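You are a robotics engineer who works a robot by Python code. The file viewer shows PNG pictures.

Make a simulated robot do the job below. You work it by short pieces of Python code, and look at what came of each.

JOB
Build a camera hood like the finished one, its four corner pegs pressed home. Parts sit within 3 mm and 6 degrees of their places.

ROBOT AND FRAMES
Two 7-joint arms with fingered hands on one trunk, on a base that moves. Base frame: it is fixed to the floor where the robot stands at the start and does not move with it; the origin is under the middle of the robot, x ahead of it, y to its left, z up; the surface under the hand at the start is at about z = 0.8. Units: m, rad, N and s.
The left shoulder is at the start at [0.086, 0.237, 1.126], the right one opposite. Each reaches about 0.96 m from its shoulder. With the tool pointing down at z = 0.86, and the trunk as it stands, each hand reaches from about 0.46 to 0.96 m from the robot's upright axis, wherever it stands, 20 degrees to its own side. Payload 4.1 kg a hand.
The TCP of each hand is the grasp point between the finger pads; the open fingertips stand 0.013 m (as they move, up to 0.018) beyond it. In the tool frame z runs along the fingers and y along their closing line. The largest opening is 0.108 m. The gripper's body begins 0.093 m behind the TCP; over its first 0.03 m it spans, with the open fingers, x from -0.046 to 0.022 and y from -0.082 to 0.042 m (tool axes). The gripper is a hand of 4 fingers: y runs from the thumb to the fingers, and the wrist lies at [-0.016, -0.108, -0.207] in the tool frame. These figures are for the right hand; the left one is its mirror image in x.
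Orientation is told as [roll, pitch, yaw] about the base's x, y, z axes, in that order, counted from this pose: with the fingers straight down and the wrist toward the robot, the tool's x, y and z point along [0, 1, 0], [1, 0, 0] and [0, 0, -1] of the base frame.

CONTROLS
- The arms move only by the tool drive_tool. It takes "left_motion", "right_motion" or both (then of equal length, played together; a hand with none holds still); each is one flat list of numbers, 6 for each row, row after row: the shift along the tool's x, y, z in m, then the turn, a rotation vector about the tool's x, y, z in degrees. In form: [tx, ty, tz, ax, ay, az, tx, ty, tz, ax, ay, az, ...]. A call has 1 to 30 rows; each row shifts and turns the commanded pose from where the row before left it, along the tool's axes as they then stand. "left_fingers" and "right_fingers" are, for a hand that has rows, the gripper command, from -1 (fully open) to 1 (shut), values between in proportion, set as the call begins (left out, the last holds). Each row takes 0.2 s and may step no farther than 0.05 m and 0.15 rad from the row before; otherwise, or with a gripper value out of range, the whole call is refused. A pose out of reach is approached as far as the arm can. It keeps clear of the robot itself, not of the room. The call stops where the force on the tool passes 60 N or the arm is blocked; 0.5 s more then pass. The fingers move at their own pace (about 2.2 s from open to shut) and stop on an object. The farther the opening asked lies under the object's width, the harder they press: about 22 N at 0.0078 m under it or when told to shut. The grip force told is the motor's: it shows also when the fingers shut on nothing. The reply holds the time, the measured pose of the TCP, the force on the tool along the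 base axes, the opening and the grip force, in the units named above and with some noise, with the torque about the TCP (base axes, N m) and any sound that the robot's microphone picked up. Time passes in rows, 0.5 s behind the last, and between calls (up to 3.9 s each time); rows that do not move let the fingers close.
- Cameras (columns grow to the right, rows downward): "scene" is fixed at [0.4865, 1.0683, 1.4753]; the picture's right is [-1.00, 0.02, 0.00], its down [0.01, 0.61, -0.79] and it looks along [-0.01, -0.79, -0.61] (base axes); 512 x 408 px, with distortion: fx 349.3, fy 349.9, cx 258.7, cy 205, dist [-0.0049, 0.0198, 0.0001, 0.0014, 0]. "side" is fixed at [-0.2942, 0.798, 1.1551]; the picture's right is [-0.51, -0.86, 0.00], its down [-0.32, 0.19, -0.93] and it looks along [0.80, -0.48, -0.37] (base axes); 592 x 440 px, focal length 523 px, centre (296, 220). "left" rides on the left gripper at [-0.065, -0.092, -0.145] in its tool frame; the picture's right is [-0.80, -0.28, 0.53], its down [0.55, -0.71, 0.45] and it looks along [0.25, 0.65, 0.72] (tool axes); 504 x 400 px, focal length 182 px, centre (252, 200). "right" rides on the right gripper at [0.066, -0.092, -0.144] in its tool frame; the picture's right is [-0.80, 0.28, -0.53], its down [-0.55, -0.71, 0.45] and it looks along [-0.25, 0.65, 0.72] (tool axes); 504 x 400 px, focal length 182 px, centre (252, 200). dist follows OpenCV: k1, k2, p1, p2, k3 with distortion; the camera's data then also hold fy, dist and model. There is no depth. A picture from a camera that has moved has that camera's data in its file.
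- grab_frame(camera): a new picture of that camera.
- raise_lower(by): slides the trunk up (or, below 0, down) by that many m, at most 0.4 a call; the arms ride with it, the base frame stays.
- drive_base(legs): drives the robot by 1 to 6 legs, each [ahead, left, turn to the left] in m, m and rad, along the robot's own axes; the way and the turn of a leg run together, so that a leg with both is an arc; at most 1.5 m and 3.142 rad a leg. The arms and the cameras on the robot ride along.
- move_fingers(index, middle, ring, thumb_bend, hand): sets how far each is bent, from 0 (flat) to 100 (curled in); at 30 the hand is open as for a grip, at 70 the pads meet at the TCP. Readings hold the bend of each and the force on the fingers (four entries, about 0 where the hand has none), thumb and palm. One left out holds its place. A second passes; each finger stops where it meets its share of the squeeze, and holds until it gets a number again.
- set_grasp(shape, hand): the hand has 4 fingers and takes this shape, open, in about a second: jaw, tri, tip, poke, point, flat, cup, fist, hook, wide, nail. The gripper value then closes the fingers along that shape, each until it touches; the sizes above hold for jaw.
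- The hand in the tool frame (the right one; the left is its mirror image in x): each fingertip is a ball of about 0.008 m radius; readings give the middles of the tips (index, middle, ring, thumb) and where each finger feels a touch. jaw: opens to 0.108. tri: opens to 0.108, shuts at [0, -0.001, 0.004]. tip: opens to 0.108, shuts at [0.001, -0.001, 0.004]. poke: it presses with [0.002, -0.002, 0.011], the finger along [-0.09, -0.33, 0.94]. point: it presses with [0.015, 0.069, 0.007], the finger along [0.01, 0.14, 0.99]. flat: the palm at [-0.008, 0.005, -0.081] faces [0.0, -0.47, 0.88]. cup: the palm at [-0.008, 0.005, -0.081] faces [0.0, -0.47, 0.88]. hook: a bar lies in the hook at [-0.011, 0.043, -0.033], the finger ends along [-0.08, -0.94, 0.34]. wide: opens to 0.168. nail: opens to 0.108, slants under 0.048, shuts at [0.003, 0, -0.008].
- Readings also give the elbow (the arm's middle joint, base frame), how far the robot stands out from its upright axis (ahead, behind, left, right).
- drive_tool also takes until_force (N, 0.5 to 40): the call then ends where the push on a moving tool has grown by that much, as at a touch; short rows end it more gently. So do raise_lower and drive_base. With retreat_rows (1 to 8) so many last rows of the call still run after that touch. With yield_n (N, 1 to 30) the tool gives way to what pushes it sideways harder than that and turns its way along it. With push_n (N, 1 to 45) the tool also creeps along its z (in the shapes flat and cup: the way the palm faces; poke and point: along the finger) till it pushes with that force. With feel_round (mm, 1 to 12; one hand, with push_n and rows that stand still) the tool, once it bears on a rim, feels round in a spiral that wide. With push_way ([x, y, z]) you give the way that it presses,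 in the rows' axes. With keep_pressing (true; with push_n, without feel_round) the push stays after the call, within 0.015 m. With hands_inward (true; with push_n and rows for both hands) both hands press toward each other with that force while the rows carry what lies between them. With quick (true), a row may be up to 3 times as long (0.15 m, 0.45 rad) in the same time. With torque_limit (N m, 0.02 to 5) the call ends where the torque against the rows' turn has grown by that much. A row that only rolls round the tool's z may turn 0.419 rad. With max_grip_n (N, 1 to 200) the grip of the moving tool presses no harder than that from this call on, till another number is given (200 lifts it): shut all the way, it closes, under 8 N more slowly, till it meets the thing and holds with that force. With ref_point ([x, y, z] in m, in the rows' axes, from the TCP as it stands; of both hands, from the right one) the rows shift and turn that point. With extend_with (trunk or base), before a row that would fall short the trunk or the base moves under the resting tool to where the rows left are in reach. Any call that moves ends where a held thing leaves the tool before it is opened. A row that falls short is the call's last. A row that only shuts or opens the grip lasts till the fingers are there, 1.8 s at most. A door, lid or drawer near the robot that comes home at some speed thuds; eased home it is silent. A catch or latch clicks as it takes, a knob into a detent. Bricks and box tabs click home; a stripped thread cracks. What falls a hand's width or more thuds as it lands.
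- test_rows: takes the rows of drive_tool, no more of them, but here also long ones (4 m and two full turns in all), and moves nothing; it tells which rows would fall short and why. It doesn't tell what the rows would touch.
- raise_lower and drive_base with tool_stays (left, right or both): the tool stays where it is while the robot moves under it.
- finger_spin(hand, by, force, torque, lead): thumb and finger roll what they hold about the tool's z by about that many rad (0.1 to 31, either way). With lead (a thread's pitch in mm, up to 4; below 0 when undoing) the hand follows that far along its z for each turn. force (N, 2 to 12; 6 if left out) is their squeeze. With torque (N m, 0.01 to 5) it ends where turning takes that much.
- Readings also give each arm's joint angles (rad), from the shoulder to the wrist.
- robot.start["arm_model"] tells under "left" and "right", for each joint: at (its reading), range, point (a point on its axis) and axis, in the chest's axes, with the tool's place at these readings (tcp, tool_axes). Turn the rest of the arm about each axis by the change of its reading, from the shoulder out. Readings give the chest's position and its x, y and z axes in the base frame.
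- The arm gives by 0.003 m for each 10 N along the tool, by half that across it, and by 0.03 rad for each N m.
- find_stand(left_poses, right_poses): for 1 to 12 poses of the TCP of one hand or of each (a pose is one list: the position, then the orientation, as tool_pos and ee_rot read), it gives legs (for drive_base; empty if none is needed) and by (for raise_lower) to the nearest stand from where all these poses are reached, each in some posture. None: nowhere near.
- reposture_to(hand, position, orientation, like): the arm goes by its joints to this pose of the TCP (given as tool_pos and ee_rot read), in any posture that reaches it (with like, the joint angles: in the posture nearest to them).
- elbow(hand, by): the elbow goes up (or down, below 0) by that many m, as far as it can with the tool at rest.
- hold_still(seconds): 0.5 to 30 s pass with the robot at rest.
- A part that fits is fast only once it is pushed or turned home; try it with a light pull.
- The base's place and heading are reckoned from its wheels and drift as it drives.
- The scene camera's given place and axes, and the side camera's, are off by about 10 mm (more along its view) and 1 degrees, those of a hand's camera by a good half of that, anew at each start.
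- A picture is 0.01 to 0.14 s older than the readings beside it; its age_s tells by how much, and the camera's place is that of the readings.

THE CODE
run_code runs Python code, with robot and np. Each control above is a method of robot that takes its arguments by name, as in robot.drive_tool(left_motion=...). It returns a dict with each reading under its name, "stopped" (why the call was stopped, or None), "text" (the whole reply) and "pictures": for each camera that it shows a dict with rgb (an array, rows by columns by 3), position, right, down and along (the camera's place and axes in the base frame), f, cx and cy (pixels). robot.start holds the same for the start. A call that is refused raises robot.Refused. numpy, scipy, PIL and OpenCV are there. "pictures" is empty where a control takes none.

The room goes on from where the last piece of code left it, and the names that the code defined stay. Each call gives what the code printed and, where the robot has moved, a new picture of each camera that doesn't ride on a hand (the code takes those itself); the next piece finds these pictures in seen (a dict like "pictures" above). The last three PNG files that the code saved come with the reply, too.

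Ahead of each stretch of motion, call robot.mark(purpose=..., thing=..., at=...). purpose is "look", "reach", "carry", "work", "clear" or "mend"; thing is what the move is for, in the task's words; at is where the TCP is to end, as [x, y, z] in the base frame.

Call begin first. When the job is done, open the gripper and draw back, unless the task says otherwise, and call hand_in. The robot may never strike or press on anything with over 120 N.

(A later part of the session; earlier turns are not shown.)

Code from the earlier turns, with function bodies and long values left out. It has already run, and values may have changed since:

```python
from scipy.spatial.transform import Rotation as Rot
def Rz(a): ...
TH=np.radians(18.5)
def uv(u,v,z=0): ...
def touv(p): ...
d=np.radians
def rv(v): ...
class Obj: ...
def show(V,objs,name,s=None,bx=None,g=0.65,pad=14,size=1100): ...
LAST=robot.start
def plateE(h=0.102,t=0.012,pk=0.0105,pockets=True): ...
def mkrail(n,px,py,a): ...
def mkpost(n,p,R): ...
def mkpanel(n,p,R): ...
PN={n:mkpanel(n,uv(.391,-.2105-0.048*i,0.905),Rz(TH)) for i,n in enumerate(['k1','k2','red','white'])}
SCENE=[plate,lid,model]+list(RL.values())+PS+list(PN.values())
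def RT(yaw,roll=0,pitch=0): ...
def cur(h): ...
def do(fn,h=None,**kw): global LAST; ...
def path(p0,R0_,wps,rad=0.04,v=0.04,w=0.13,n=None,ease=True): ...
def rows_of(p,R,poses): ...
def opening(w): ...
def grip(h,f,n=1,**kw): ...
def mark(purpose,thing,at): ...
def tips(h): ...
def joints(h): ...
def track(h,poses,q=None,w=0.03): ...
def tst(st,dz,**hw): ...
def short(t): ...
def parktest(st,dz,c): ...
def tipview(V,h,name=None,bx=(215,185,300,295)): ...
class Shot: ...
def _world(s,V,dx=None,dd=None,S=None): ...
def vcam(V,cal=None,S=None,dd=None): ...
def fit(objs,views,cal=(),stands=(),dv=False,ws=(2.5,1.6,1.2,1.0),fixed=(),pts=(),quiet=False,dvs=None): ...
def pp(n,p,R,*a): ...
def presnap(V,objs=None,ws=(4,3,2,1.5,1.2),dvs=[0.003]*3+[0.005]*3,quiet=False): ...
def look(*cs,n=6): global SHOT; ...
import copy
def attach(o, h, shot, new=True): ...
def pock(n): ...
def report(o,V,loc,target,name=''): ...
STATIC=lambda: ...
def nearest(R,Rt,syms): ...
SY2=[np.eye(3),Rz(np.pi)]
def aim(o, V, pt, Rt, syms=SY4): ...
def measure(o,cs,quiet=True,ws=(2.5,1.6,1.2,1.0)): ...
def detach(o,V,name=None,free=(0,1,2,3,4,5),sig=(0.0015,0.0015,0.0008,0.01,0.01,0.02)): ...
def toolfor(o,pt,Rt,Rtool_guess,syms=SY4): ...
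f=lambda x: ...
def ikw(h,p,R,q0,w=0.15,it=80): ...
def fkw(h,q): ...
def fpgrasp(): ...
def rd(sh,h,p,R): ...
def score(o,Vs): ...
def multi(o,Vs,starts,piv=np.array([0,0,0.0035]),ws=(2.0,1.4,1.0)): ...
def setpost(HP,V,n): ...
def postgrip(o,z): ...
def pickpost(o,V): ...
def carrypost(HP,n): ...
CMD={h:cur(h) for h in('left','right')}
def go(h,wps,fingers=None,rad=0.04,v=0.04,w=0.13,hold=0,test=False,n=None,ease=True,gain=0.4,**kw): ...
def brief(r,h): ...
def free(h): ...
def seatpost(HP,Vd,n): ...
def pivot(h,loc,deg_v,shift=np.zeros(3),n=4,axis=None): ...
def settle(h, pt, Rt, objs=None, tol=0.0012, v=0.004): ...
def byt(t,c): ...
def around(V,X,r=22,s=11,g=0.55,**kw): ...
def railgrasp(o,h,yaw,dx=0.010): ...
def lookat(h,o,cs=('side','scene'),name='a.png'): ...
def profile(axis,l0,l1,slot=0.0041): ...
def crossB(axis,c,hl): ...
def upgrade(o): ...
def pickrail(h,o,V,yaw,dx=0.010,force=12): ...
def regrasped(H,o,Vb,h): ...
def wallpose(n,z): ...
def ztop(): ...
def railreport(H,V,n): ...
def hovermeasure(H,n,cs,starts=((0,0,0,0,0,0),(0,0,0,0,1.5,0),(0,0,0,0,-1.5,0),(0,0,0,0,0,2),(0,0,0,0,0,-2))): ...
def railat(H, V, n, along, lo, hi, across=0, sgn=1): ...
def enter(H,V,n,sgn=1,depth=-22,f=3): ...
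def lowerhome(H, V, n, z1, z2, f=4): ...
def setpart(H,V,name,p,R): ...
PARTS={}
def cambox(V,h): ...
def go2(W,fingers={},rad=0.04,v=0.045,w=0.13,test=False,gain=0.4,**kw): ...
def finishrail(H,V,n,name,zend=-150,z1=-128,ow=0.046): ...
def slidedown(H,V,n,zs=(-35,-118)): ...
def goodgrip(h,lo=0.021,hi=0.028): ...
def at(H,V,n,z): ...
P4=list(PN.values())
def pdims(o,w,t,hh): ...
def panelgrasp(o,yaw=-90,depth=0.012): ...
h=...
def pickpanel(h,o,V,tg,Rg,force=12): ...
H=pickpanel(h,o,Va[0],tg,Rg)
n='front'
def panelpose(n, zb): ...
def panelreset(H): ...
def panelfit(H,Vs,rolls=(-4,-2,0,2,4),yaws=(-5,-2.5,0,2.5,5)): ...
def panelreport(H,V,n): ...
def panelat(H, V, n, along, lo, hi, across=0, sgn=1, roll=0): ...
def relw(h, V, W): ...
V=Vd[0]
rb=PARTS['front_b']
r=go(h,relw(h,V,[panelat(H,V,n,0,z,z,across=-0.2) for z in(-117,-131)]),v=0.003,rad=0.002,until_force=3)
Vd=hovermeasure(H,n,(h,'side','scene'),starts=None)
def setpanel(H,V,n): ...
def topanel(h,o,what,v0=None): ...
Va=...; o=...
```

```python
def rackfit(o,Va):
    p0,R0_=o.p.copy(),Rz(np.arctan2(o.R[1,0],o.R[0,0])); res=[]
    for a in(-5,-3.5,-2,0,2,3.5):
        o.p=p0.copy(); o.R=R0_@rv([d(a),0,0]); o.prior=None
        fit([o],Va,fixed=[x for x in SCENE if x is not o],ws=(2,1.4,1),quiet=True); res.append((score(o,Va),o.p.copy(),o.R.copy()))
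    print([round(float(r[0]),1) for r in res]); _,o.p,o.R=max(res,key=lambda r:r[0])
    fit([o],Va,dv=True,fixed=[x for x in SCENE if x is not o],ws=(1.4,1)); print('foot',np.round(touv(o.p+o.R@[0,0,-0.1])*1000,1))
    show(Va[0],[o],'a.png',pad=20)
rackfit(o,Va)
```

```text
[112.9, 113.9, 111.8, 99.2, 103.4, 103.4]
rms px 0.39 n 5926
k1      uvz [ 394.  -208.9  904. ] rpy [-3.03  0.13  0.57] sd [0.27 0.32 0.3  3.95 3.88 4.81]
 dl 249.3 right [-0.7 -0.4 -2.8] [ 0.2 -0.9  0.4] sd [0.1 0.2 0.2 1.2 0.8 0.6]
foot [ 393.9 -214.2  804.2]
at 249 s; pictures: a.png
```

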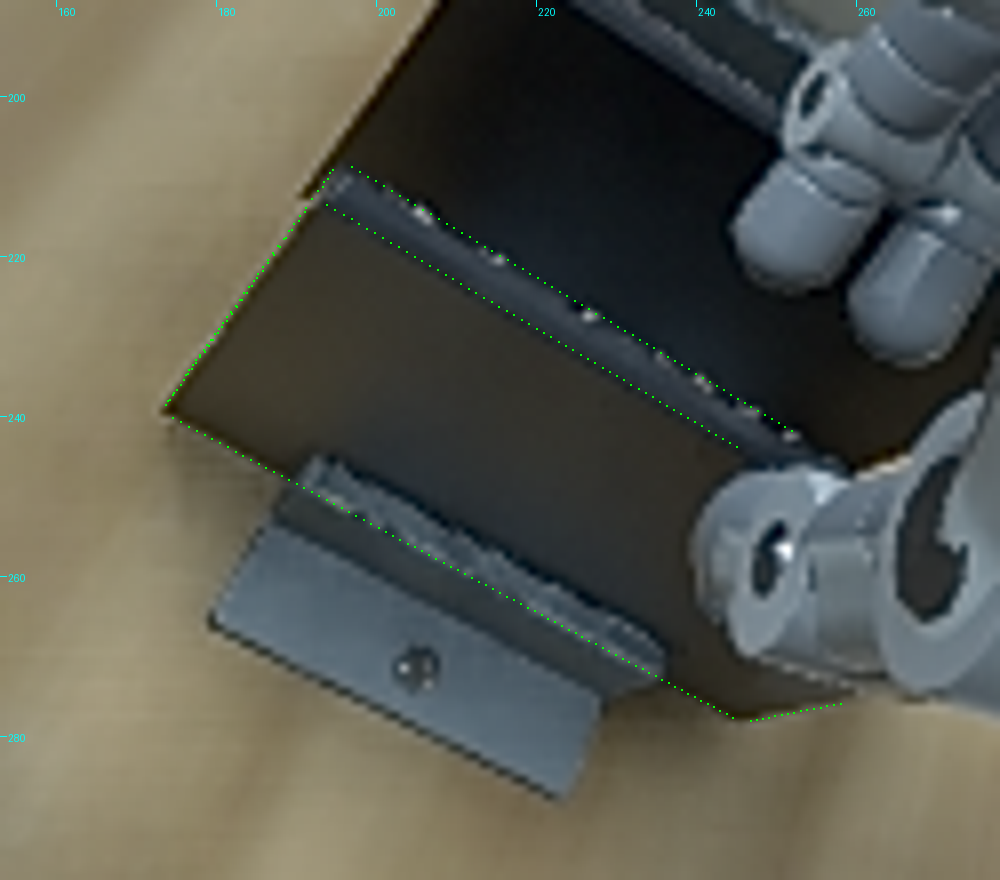

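```python
def takepanel(h,o,Va,what,n,yaw):
    tg,Rg=panelgrasp(o); foot=o.p+o.R@[0,0,-0.1]; tg[:2]+=0.7*(foot-o.p)[:2]
    H=pickpanel(h,o,Va[0],tg,Rg)
    tb,_=toolfor(H,*panelpose(n,-0.125),RT(yaw),SY2); p0=CMD[h][0]
    mark('carry',what,tb)
    r=go(h,[(p0+[0,0,0.001],None),(p0+[0,0,0.035],None)],v=0.008,rad=0.0005); tips(h); print(LAST[h+'_touch'])
    Vb=look(h,'side','scene'); presnap(Vb[0],quiet=True); panelfit(H,Vb); show(Vb[0],[H],'b.png',pad=25); return H
n='back'; H=takepanel(h,o,Va,'black panel',n,0)
```

```text
t250.6 right uvz [ 392.5 -213.3  897.9] rpy [ -0.11  -0.06 -89.5 ] F [-0.6  0.3  0.6] T [ 0.06 -0.02  0.01] open 24.6 grip 0.0
   lag [-1.6  0.5 -0.5] [-0.05  0.06 -0.04]
true err [2.  0.4 0.3]
t252.1 right uvz [ 392.6 -213.4  898.2] rpy [ -0.    -0.06 -89.5 ] F [0.  0.9 0.3] T [-0.01 -0.03  0.02] open 3.8 grip 11.6
[[8.9, 8.9, 3.8], [-8.3, 7.0, 3.2], [-27.4, -8.4, -60.0], [0.6, -10.3, 3.2]] [1.9, 2.8, 0.0, 0.1, 4.7, 0.0] [70.0, 70.0, 95.0, 68.0]
[[0.01, 0.0035, 0.0035], [-0.0087, 0.0017, 0.004], None, [0.0018, -0.0023, 0.0032]]
scores [np.float64(40.6), np.float64(41.1), np.float64(33.9), np.float64(41.0), np.float64(40.9), np.float64(41.1), np.float64(34.4), np.float64(41.1), np.float64(46.0)]
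in hand [ 2.8 -1.8 -8.7] turned [ 2.29 -0.12  0.26]
t254.2 right uvz [ 394.3 -214.4  932.3] rpy [ -0.    -0.06 -89.5 ] F [ 0.3  0.6 -0.2] T [-0.    0.02  0.02] open 1.4 grip 12.0
   lag [ 0.9 -0.8 -0.9] [-0.03 -0.08 -0.03]
[[8.9, 8.9, 3.8], [-10.2, 7.9, 3.2], [-27.5, -3.6, -71.7], [0.8, -9.3, 2.8]] [5.7, 5.6, 0.0, 0.0, 11.2, 0.0] [70.0, 70.0, 100.0, 70.0]
[[0.0109, 0.0038, 0.0032], [-0.0101, 0.0026, 0.0047], None, [0.0007, -0.0028, 0.0031]]
scores [np.float64(28.3), np.float64(30.0), np.float64(37.9), np.float64(49.2), np.float64(49.6), np.float64(26.1), np.float64(36.2), np.float64(51.8), np.float64(51.9), np.float64(51.9), np.float64(29.7), np.float64(45.0), np.float64(50.1), np.float64(52.1), np.float64(52.3), np.float64(33.8), np.float64(36.7), np.float64(51.3), np.float64(51.3), np.float64(50.8), np.float64(32.7), np.float64(36.6), np.float64(39.5), np.float64(44.7), np.float64(44.1)]
in hand [ 2.7 -0.5 -8.3] turned [0.17 0.37 2.26]
rms px 0.35 n 342
k1 in hand [ 2.7 -0.3 -7.9] sd [0.19 0.29 0.28 3.92 3.3  4.46]
attitude [ 0.39 -0.51 -1.82]
at 254 s; pictures: scene, side, a.png, b.png
```

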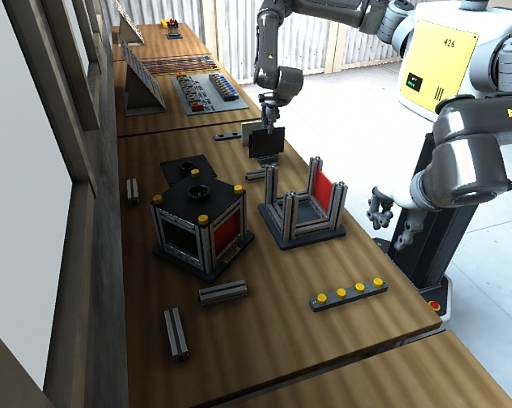

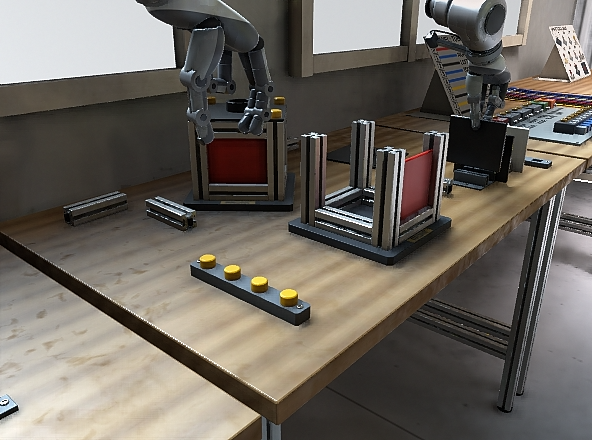

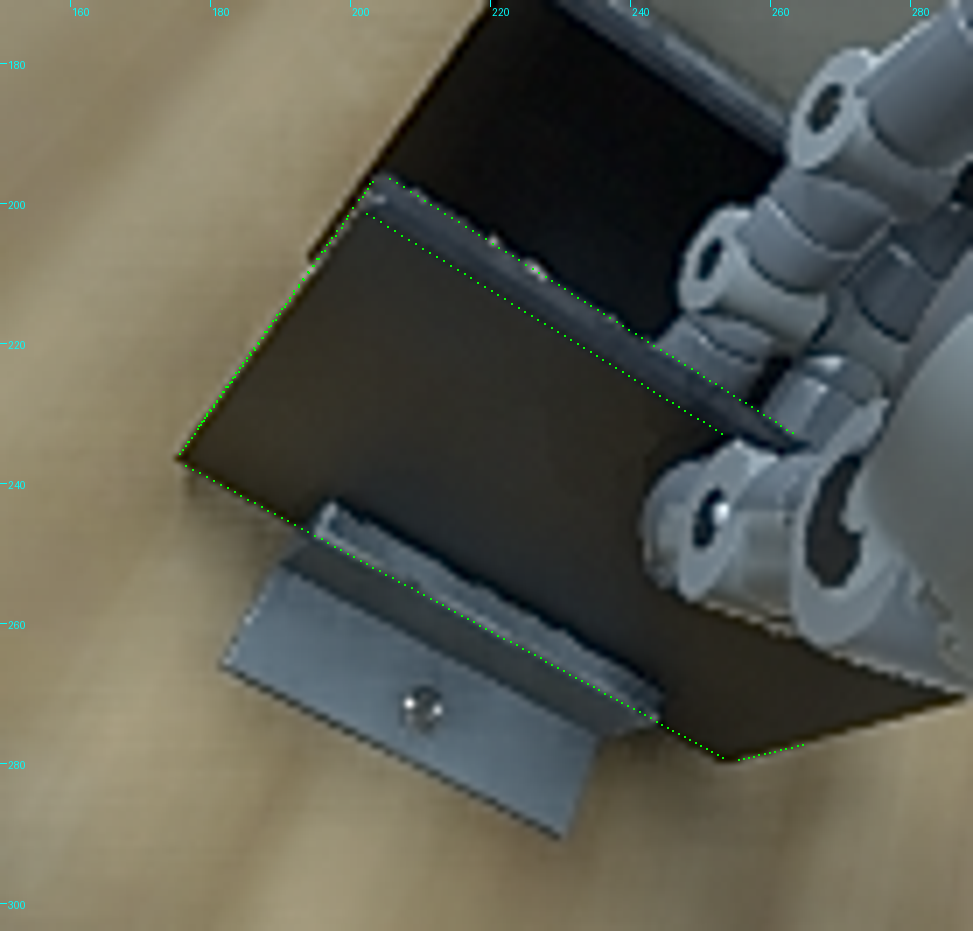

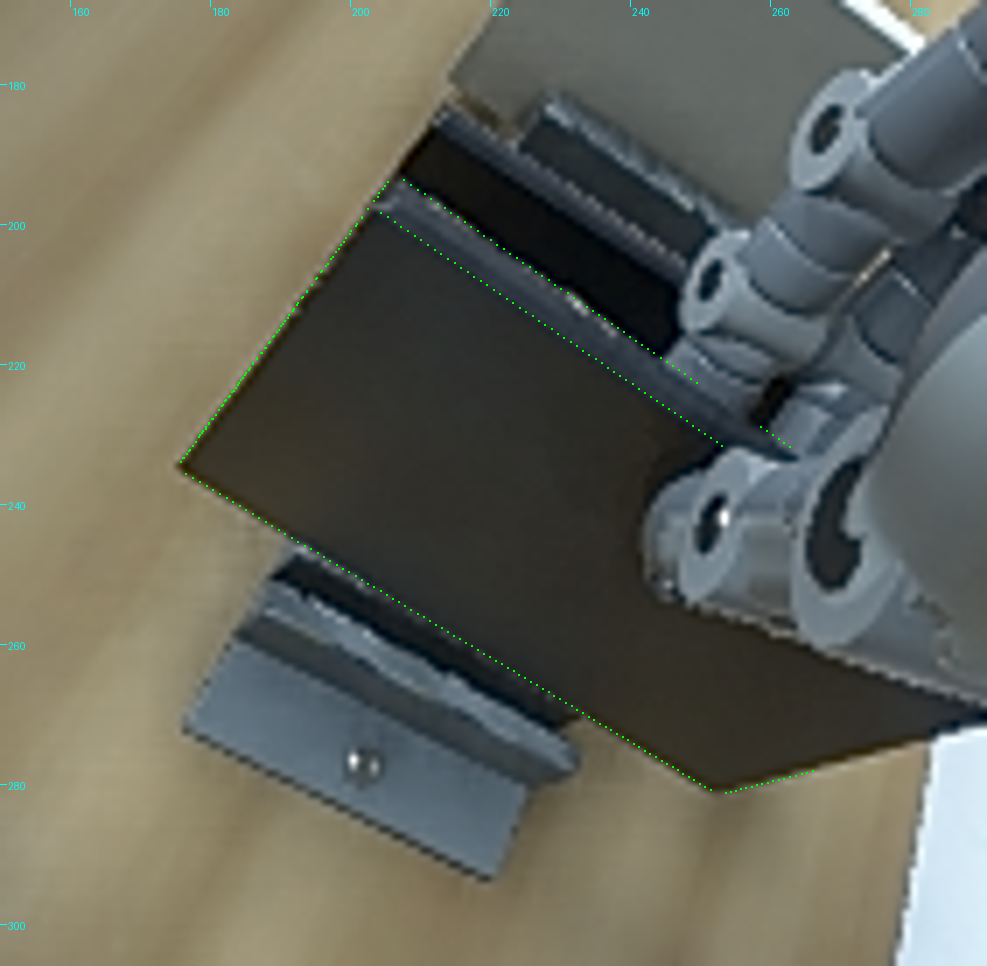

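```python
def carrypanel(H,n,yaw,sgn=-1):
    h=H.hand; c,Rw=wallpose(n,ztop())
    if (Rz(-TH)@Rw)[0,0]+(Rz(-TH)@Rw)[1,0]<0: Rw=Rw@Rz(np.pi)
    Q=Rw@rv([0,-sgn*4/122,0]); t,Rt=toolfor(H,c+[0,0,0.013]+Q@[0,0,0.1],Q,RT(yaw),SY2); p0=CMD[h][0]
    tb,Rb=toolfor(H,*panelpose(n,-0.125),RT(yaw),SY2)
    W=[(np.r_[p0[:2],1.04],None),(uv(touv(t)[0]*0.5+0.195,-.06,1.10),RT(-40 if yaw==0 else -90)),(t+[0,0,0.03],Rt),(t,Rt)]
    if not go(h,W+[(tb,Rb)],test=True,rad=0.025): return
    go(h,W,v=0.035,rad=0.025); joints(h); tips(h)
    Vd=hovermeasure(H,n,(h,'side','scene'),starts=[(0,0,0,a,0,b) for a in(-1.5,0,1.5) for b in(-2,0,2)]); panelreport(H,Vd[0],n); return Vd
Vd=carrypanel(H,n,0)
```

```text
t258.1 right uvz [ 489.6  143.8 1072.4] rpy [-2.41 -0.17  2.75] F [-0.7  0.8 -0.8] T [-0.01  0.    0.02] open 1.2 grip 11.9
   lag [0.  3.4 2. ] [-0.11 -0.04 -0.22]
right q [ 1.883  0.497 -1.595  1.576 -1.887  1.258 -1.616] marg [1.08 0.9  0.97 0.94 0.98 0.75 1.39] elbow [ 0.338 -0.188  1.396] chest [-0.1228, 0.0108, 1.2434] [-0.1294, 0.0093, 0.334]
[[8.9, 8.9, 3.8], [-10.2, 7.1, 3.7], [-27.5, -3.6, -71.7], [0.8, -9.3, 2.8]] [5.4, 5.9, 0.0, 0.0, 11.1, 0.1] [70.0, 70.0, 100.0, 70.0]
scores [np.float64(122.4), np.float64(123.2), np.float64(123.2), np.float64(123.8), np.float64(124.0), np.float64(127.6), np.float64(121.4), np.float64(124.2), np.float64(127.5)]
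in hand [ 2.4  0.1 -8.3] turned [0.55 0.48 0.35]
rms px 0.40 n 7600
k1 in hand [ 2.3  0.3 -8.2] sd [0.19 0.23 0.23 3.19 3.11 3.  ]
 dl 258.1 right [ 0.2 -1.2 -1. ] [-2.9 -2.7  1.6] sd [0.1 0.1 0.1 0.4 0.6 0.3]
back bottom corners (along,across,up) mm: [ 2.3  0.4 16.1] [ 2.2 -0.4 12.6] top [  5.1  -0.5 116. ] [  5.1  -1.2 112.6]
at 258 s; pictures: scene, side, a.png, b.png
```

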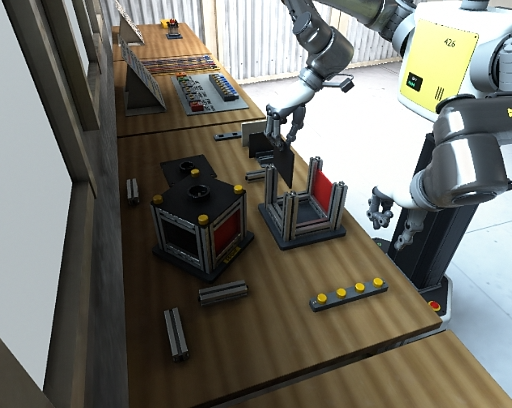

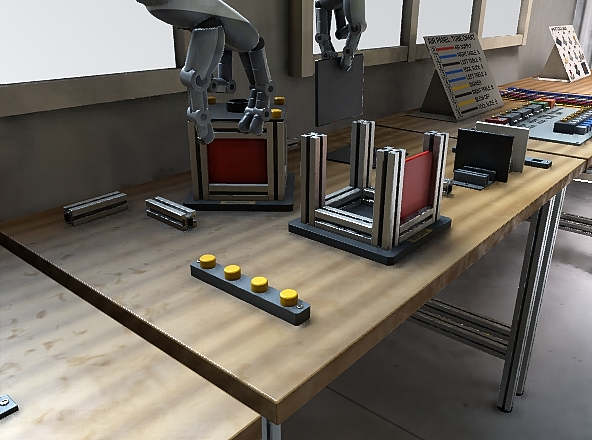

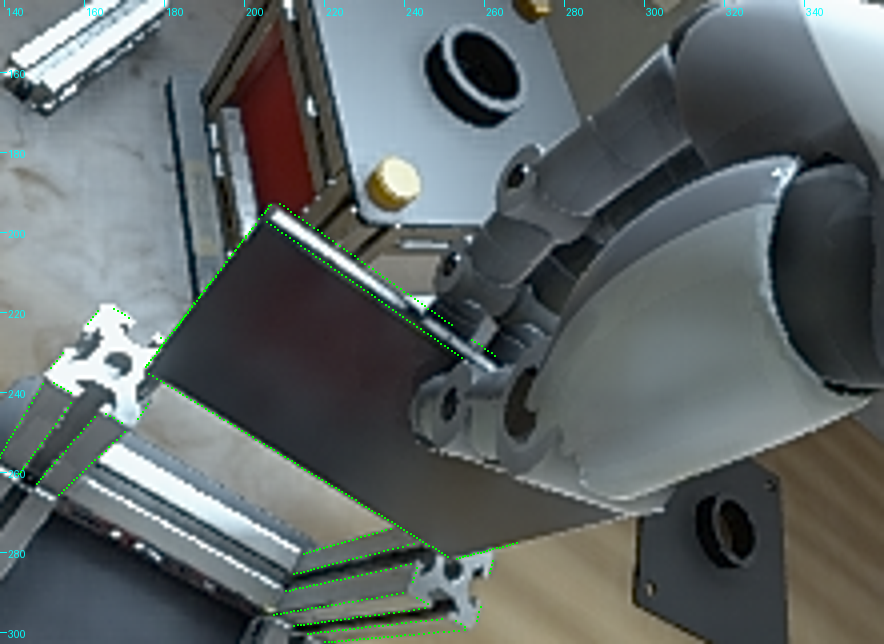

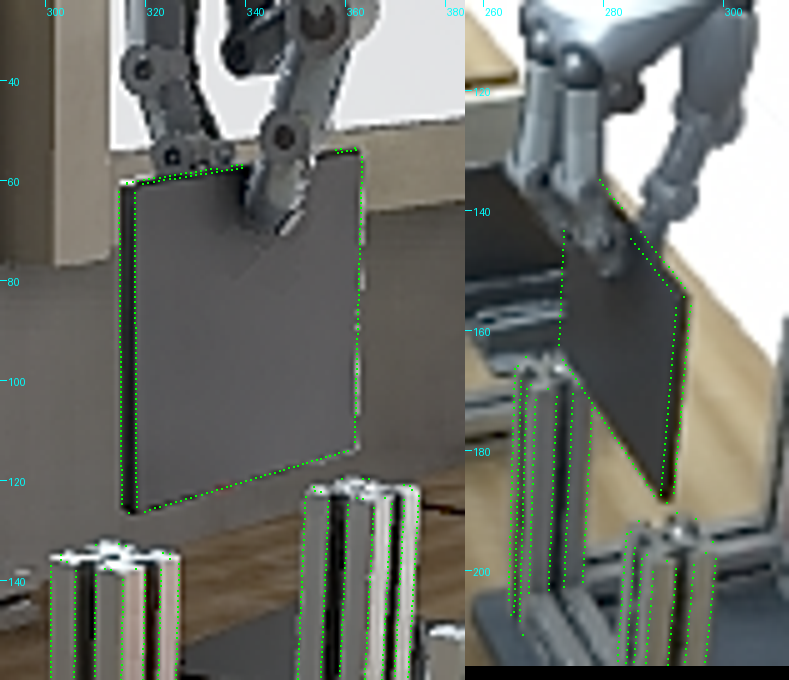

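```python
def corners(H,V,n):
    p,R=H.world(V); c,Rw=wallpose(n,ztop())
    if (Rz(-TH)@Rw)[0,0]+(Rz(-TH)@Rw)[1,0]<0: Rw=Rw@Rz(np.pi)
    R=nearest(Rw,R,SY2); return np.array([Rw.T@(p+R@[s*0.061,0,-0.1]-c-Rw@[s*0.061,0,0])*1000 for s in(-1,1)])
def pm(H,n):
    Vd=hovermeasure(H,n,(H.hand,'side','scene'),starts=None); panelreport(H,Vd[0],n); return Vd
def corner1(H,Vd,n,sgn=-1):
    h=H.hand; V=Vd[0]
    go(h,[panelat(H,V,n,0.9,7,11,sgn=sgn),panelat(H,V,n,0.9,4,8,sgn=sgn)],v=0.003,w=0.02,rad=0.001); Vd=pm(H,n); V=Vd[0]
    C=corners(H,V,n); z=min(C[:,2].min()-0.3,2.5)
    if z<0.8: return Vd,False
    r=go(h,relw(h,V,[panelat(H,V,n,0.9,z,z+4.3,sgn=sgn),panelat(H,V,n,0.9,-1.2,3.2,sgn=sgn),panelat(H,V,n,0.3,-2.3,2.3,sgn=sgn)]),v=0.002,w=0.015,rad=0.0005,until_force=2)
    Vd=pm(H,n); C=corners(H,Vd[0],n); return Vd,(not r['stopped']) and C[:,2].min()<-1.2
def corner2(H,Vd,n,sgn=-1):
    h=H.hand; V=Vd[0]; C=corners(H,V,n); z=C[:,2].max()
    W=[panelat(H,V,n,-0.4,min(z,1.5)-4.3,min(z,1.5),sgn=sgn)] if z>0.8 else []
    r=go(h,relw(h,V,W+[panelat(H,V,n,-0.4,-8,-4,sgn=sgn),panelat(H,V,n,0,-14,-14,sgn=sgn),panelat(H,V,n,0,-24,-24,sgn=sgn)]),v=0.003,w=0.015,rad=0.001,until_force=2)
    Vd=pm(H,n); C=corners(H,Vd[0],n); return Vd,(not r['stopped']) and C[:,2].max()<-20
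Vd,ok=corner1(H,Vd,n); print(ok)
```

```text
t260.3 right uvz [ 488.2  140.3 1063.1] rpy [-2.64 -0.52  3.15] F [ 0.7  0.6 -1. ] T [-0.02 -0.   -0.03] open 1.7 grip 12.3
   lag [-0.6 -0.7 -1. ] [0.04 0.13 0.05]
rms px 0.40 n 7641
k1 in hand [ 2.4  0.1 -8.5] sd [0.19 0.23 0.23 3.27 3.09 3.05]
 dl 260.3 right [0.2 1.2 0.2] [-3.  -2.4  3. ] sd [0.1 0.1 0.1 0.4 0.6 0.3]
back bottom corners (along,across,up) mm: [0.8 2.1 8.6] [0.7 2.1 4.3] top [  4.3   0.8 108.6] [  4.2   0.8 104.2]
t262.0 right uvz [ 490.8  139.9 1056.9] rpy [-2.81 -1.15  3.32] F [-0.3  0.1 -0.3] T [-0.01  0.   -0.01] open 1.6 grip 12.1
   lag [ 1.4 -0.1 -0.3] [0.01 0.2  0.18]
rms px 0.40 n 7641
k1 in hand [ 2.5 -0.3 -8.8] sd [0.19 0.23 0.23 3.15 3.65 3.  ]
 dl 262.0 right [-1.   0.6  0.2] [-1.7 -3.9  0.2] sd [0.1 0.1 0.1 0.4 0.6 0.3]
back bottom corners (along,across,up) mm: [-0.4 -0.2  2.8] [-0.5 -0.5 -1.8] top [  3.3   0.  102.8] [ 3.3 -0.3 98.2]
True
at 262 s; pictures: scene, side, a.png, b.png
```

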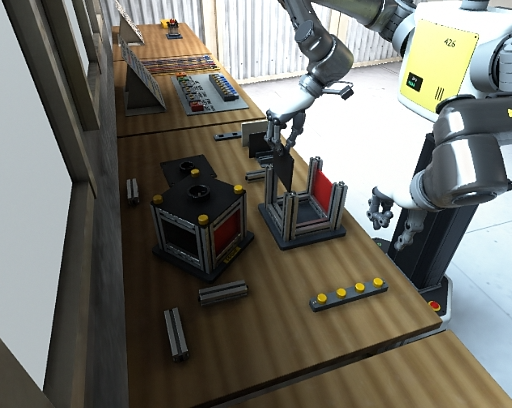

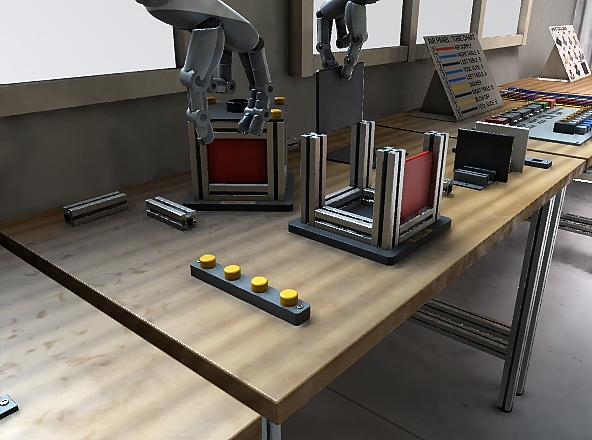

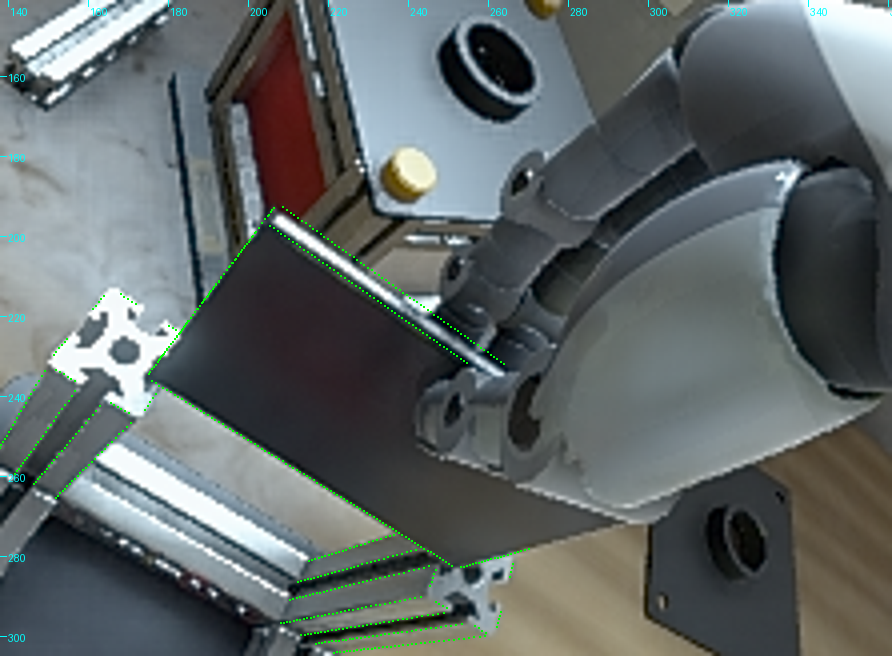

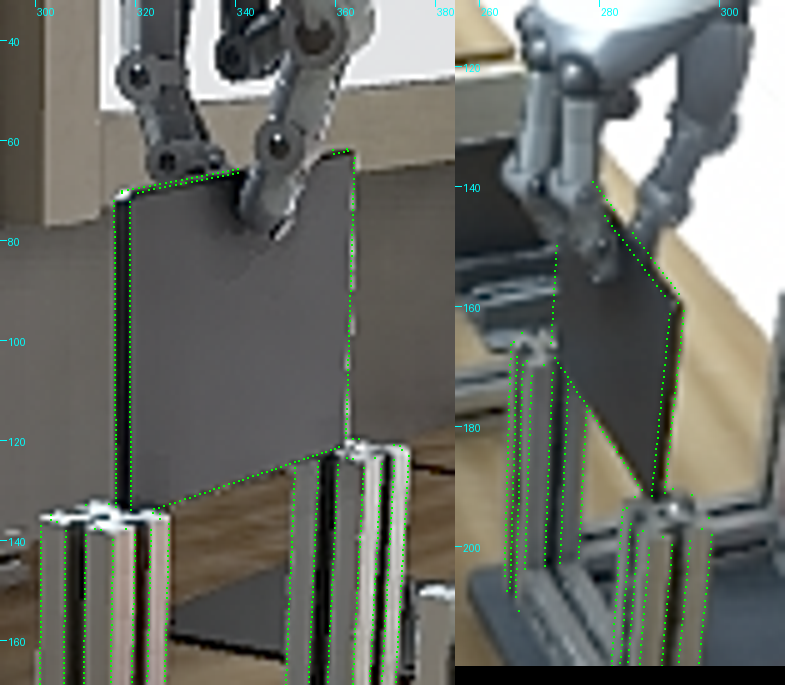

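```python
def panelhome(H,Vd,n,rb):
    h=H.hand; V=Vd[0]
    r=go(h,[panelat(H,V,n,0,z,z) for z in(-36,-112)],v=0.012,rad=0.004,until_force=3); print(r['stopped'])
    Vd=pm(H,n); V=Vd[0]
    if r['stopped']: return Vd,False
    fit([rb],Vd,fixed=[x for x in SCENE if x is not rb and not x.hand],ws=(1.4,1),quiet=True); railreport(rb,V,n)
    H0=copy.copy(H)
    r=go(h,relw(h,V,[panelat(H,V,n,0,z,z) for z in(-117,-130)]),v=0.003,rad=0.002,until_force=3); print(r['stopped'])
    Vd=pm(H,n); tips(h); top=(H.world(Vd[0])[0][2]-ztop())*1000; print('top',round(top,1))
    return Vd,top<-22.5
Vd,ok=corner2(H,Vd,n); print(ok)
if ok: Vd,ok=panelhome(H,Vd,n,PARTS['Rback_b']); print(ok)
```

```text
t264.7 right uvz [ 488.   136.7 1032.4] rpy [-0.74 -1.2   3.09] F [ 0.  -0.5 -0.1] T [ 0.02 -0.02  0.  ] open 2.3 grip 12.3
   lag [-1.9 -0.2 -0.1] [-0.08  0.05 -0.25]
rms px 0.42 n 7692
k1 in hand [ 2.1 -0.1 -8.7] sd [0.19 0.26 0.25 3.86 4.2  3.49]
 dl 264.7 right [-0.1  0.6 -1. ] [-0.3 -3.3  3.7] sd [0.1 0.1 0.1 0.4 0.6 0.3]
back bottom corners (along,across,up) mm: [ -1.4   1.2 -24.7] [ -1.4  -0.8 -25.6] top [-0.6  2.5 75.3] [-0.6  0.6 74.4]
True
t269.0 right uvz [491.1 137.7 947.2] rpy [-0.34 -0.11  4.3 ] F [-0.2 -0.3 -0.3] T [-0.02 -0.03  0.  ] open 1.7 grip 11.7
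   lag [1.7 0.2 1.6] [-0.11  0.32  0.28]
None
rms px 0.42 n 7716
k1 in hand [ 2.   0.8 -8.4] sd [ 1.    0.35  0.32  3.98 10.13  8.46]
 dl 269.0 right [-1.2  0.1 -1. ] [-2.4 -2.1  0.2] sd [0.1 0.1 0.1 0.3 0.5 0.3]
back bottom corners (along,across,up) mm: [  -1.1    0.7 -110. ] [  -1.2   -1.7 -111.2] top [ -0.2  -0.4 -10. ] [ -0.2  -2.7 -11.2]
back ends (along,across,up) mm: [   0.9   -0.2 -149. ] [   0.9   -0.3 -149.1] roll -0.3
t271.1 right uvz [488.4 137.  931.2] rpy [ 0.4  -0.86  5.21] F [0.7 0.6 0.7] T [-0.   -0.03 -0.02] open 0.7 grip 12.8
   > stopped in row 8 (right hand): the force on the tool changed by as much as was asked; the commanded pose now lies on the row's line, as far along as the tool got
   lag [-0.3 -0.8  0. ] [0.17 0.07 0.  ]
stopped in row 8 (right hand): the force on the tool changed by as much as was asked; the commanded pose now lies on the row's line, as far along as the tool got
rms px 0.42 n 7746
k1 in hand [ 2.   1.2 -8.5] sd [ 1.    0.39  0.39 42.43 14.87 13.89]
 dl 271.1 right [0.  0.3 1.3] [-1.1  0.6 -0.7] sd [0.1 0.  0.1 0.3 0.5 0.3]
back bottom corners (along,across,up) mm: [  -1.2    1.1 -123.9] [  -1.2   -0.4 -124.5] top [ -0.8   0.5 -23.9] [ -0.8  -1.  -24.5]
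[[8.9, 9.1, 4.0], [-9.1, 7.1, 4.2], [-27.5, -3.6, -71.7], [0.8, -9.3, 2.8]] [4.5, 6.6, 0.1, 0.0, 11.0, 0.1] [69.0, 70.0, 100.0, 70.0]
top -24.2
True
at 271 s; pictures: scene, side, a.png, b.png
```

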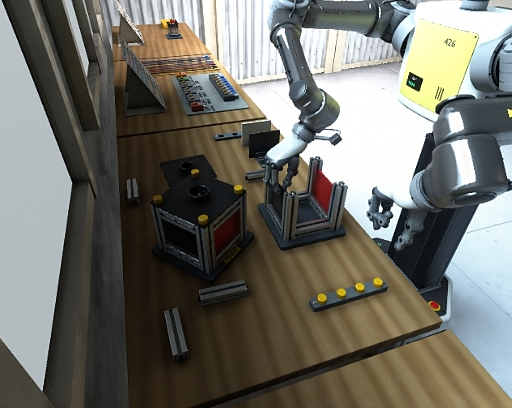

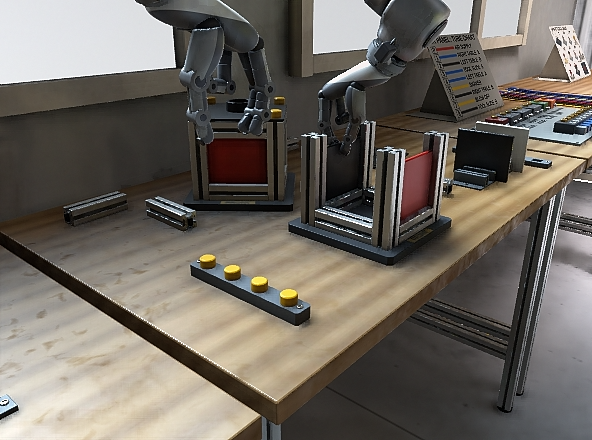

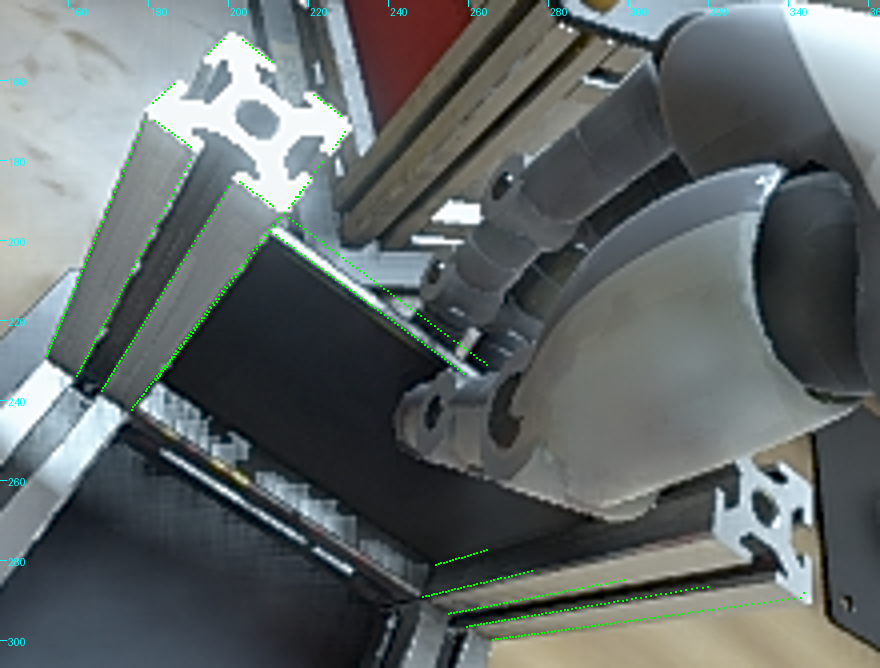

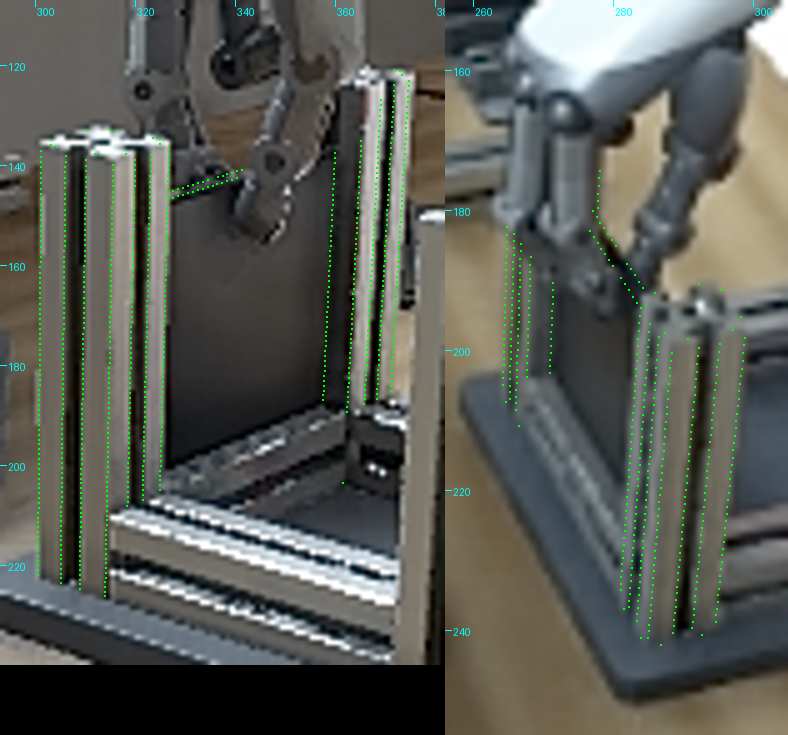

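```python
mark('clear','black panel',CMD[h][0]+[0,0,0.08]); grip(h,opening(0.024)); tips(h)
if free(h):
    setpanel(H,Vd[0],n)
    o=PN['white']; Va=topanel(h,o,'white panel'); rackfit(o,Va)
```

```text
t272.6 right uvz [488.4 135.1 933.3] rpy [ 0.4  -0.86  5.21] F [ 0.3 -0.3  0.3] T [ 0.01 -0.01  0.  ] open 26.1 grip 0.0
[[8.1, 20.0, 4.0], [-9.6, 20.1, 4.1], [-27.2, -6.8, -61.5], [-1.1, -19.2, 3.6]] [0.0, 0.1, 0.0, 0.1, 0.0, 0.1] [61.0, 61.0, 96.0, 60.0]
t277.7 right uvz [ 394.5 -361.5  923.3] rpy [  0.29  -0.06 -89.61] F [ 0.1 -1.4  1.3] T [-0.   -0.03 -0.02] open 26.2 grip 0.1
   lag [ 0.5 -3.  -1.1] [-0.06 -0.29  0.06]
right q [ 1.525  1.276 -1.894  1.887 -1.916  1.518 -0.581] marg [1.44 1.29 0.67 0.63 0.95 0.49 2.42] elbow [ 0.218 -0.47   1.333] chest [-0.1239, 0.0109, 1.2415] [-0.1294, 0.0093, 0.334]
rms px 0.40 n 5334
white   uvz [ 396.  -357.3  903. ] rpy [-0.25  0.12  0.8 ] sd [0.32 0.36 0.33 4.58 4.5  5.24]
 dl 277.7 right [ 0.3 -0.1 -2.5] [ 0.7  1.  -0.4] sd [0.2 0.1 0.5 1.3 1.4 1. ]
[93.5, 98.6, 105.5, 105.5, 95.6, 94.7]
rms px 0.40 n 5333
white   uvz [ 396.2 -357.2  903. ] rpy [-1.14  0.29  0.38] sd [0.31 0.36 0.32 4.73 4.35 5.31]
 dl 277.7 right [ 0.5 -0.4 -2.9] [0.9 0.6 0.3] sd [0.2 0.1 0.5 1.3 1.3 1. ]
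foot [ 395.7 -359.2  803. ]
at 278 s; pictures: scene, side, a.png
```

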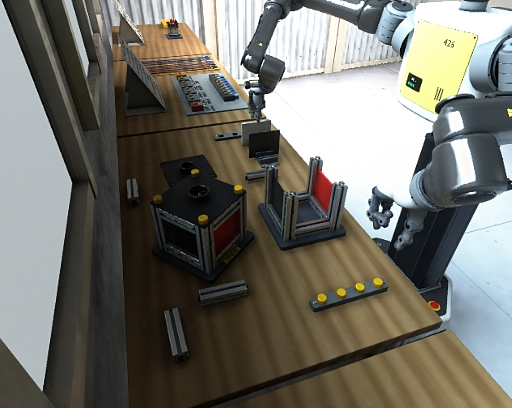

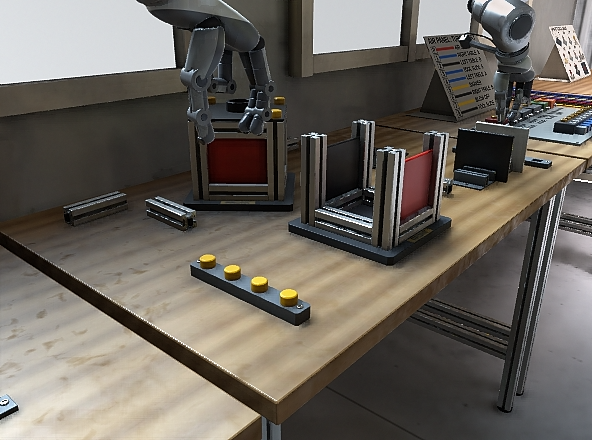

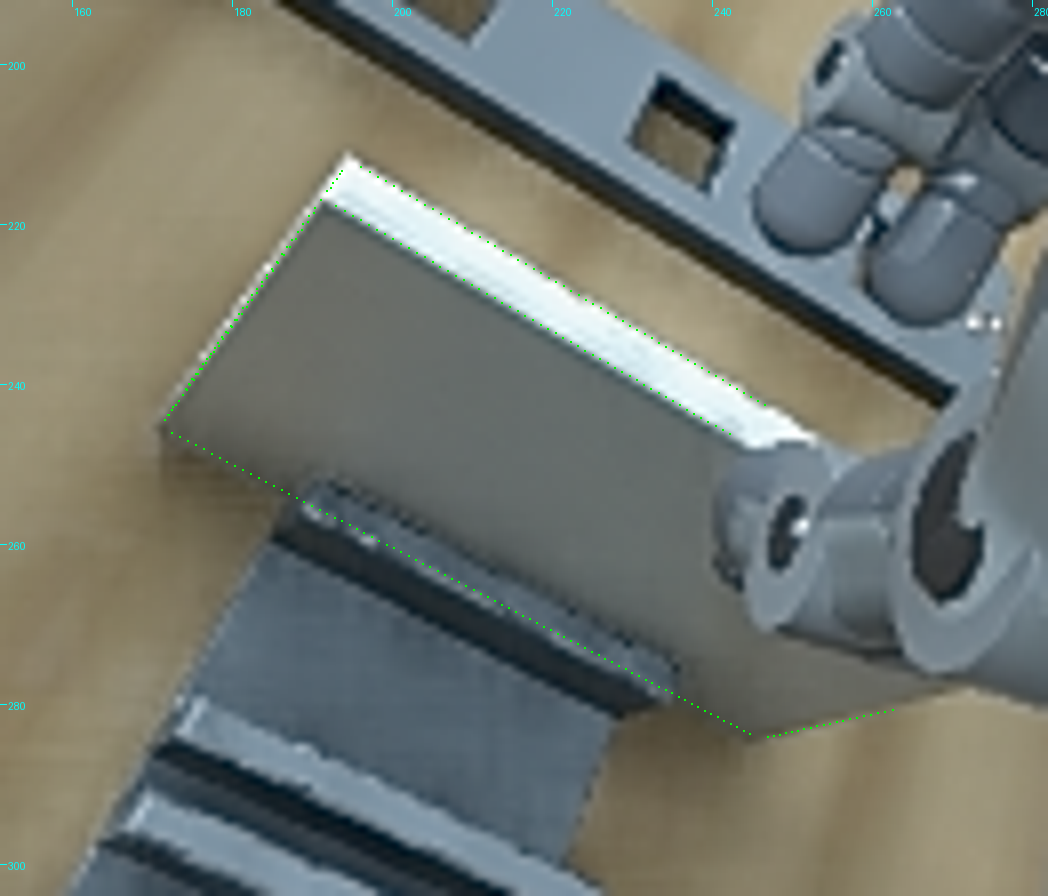

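```python
n='right'; H=takepanel(h,o,Va,'white panel',n,-90)
import shutil; shutil.copy('b.png','c.png')
T=LAST[h+'_touch']
if T[0] and T[1] and T[3] and np.linalg.norm(H.p-[0.002,0,-0.009])<0.005: Vd=carrypanel(H,n,-90)
```

```text
t279.1 right uvz [ 393.8 -358.5  898.4] rpy [  0.29  -0.06 -89.61] F [-0.  -0.7 -0.2] T [ 0.02 -0.02  0.02] open 26.2 grip 0.1
   lag [-1.   0.9  1. ] [-0.   -0.25  0.03]
true err [ 0.6 -0.6 -1.1]
t281.0 right uvz [ 393.9 -358.5  898.4] rpy [  0.29  -0.06 -89.61] F [-0.6 -0.9  0.4] T [-0.04  0.    0.01] open 1.4 grip 12.4
[[9.7, 6.1, 3.5], [-8.4, 6.0, 3.6], [-27.7, -6.4, -64.4], [1.1, -11.0, 3.5]] [5.4, 5.4, 0.0, 0.0, 10.7, 0.0] [70.0, 70.0, 98.0, 68.0]
[[0.0097, 0.0007, 0.0046], [-0.0084, 0.0015, 0.0042], None, [0.0012, -0.0044, 0.0029]]
scores [np.float64(52.4), np.float64(52.2), np.float64(43.8), np.float64(51.5), np.float64(51.8), np.float64(51.8), np.float64(40.2), np.float64(47.1), np.float64(47.1)]
in hand [ 1.8 -3.  -7.7] turned [-0.2   0.13 -0.01]
t282.9 right uvz [ 395.8 -358.4  934.7] rpy [  0.34   0.06 -89.78] F [-0.7  0.1 -0.9] T [ 0.04 -0.01  0.03] open 1.4 grip 12.1
   lag [1.3 0.7 1.9] [ 0.11 -0.21 -0.15]
[[9.7, 6.1, 3.5], [-8.4, 6.0, 3.6], [-26.9, -4.8, -71.0], [1.1, -11.0, 3.5]] [5.6, 5.4, 0.0, 0.1, 10.9, 0.0] [70.0, 70.0, 100.0, 68.0]
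[[0.0102, 0.0005, 0.0037], [-0.0094, 0.0006, 0.0042], None, [0.001, -0.0055, 0.0025]]
scores [np.float64(37.0), np.float64(37.0), np.float64(37.1), np.float64(45.7), np.float64(21.1), np.float64(47.4), np.float64(46.3), np.float64(45.6), np.float64(45.4), np.float64(30.7), np.float64(50.2), np.float64(50.5), np.float64(50.6), np.float64(39.8), np.float64(30.6), np.float64(50.3), np.float64(50.6), np.float64(50.8), np.float64(47.5), np.float64(38.9), np.float64(40.1), np.float64(40.2), np.float64(40.0), np.float64(34.4), np.float64(35.2)]
in hand [ 1.7 -1.9 -6.4] turned [ 1.47  0.17 -0.59]
rms px 0.35 n 296
white in hand [ 1.6 -1.3 -5. ] sd [0.22 0.29 0.31 3.96 3.68 4.68]
attitude [ 2.77 -0.28  0.38]
t287.7 right uvz [ 421.9   68.6 1072.6] rpy [ -1.95  -1.43 -90.01] F [ 0.4 -0.3 -0.5] T [0. 0. 0.] open 1.6 grip 11.8
   lag [ 1.   0.6 -0.7] [ 0.11 -0.09 -0.11]
right q [ 2.028  0.323 -1.92   1.344 -1.145  1.733 -0.38 ] marg [0.94 0.72 0.65 1.17 1.72 0.27 2.62] elbow [ 0.324 -0.11   1.425] chest [-0.1235, 0.0128, 1.2482] [-0.1294, 0.0093, 0.334]
[[9.7, 6.1, 3.5], [-8.4, 6.0, 3.6], [-26.9, -4.8, -71.0], [1.1, -11.0, 3.5]] [5.7, 5.2, 0.1, 0.0, 10.9, 0.0] [70.0, 70.0, 100.0, 68.0]
scores [np.float64(117.9), np.float64(133.0), np.float64(134.0), np.float64(129.4), np.float64(139.7), np.float64(140.4), np.float64(137.0), np.float64(142.7), np.float64(144.5)]
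in hand [ 2.8 -1.4 -6.2] turned [ 2.02  0.15 -0.08]
rms px 0.41 n 7404
white in hand [ 3.  -1.6 -6.5] sd [0.18 0.24 0.27 3.8  2.87 3.74]
 dl 287.7 right [-3.3  1.8 -0.3] [-0.7 -0.9 -0.7] sd [0.1 0.1 0.2 0.6 0.5 0.3]
right bottom corners (along,across,up) mm: [-0.2  6.5 15.1] [-0.3  6.2 11.8] top [  2.4   3.  115. ] [  2.4   2.6 111.7]
at 288 s; pictures: scene, side, c.png, a.png, b.png
```

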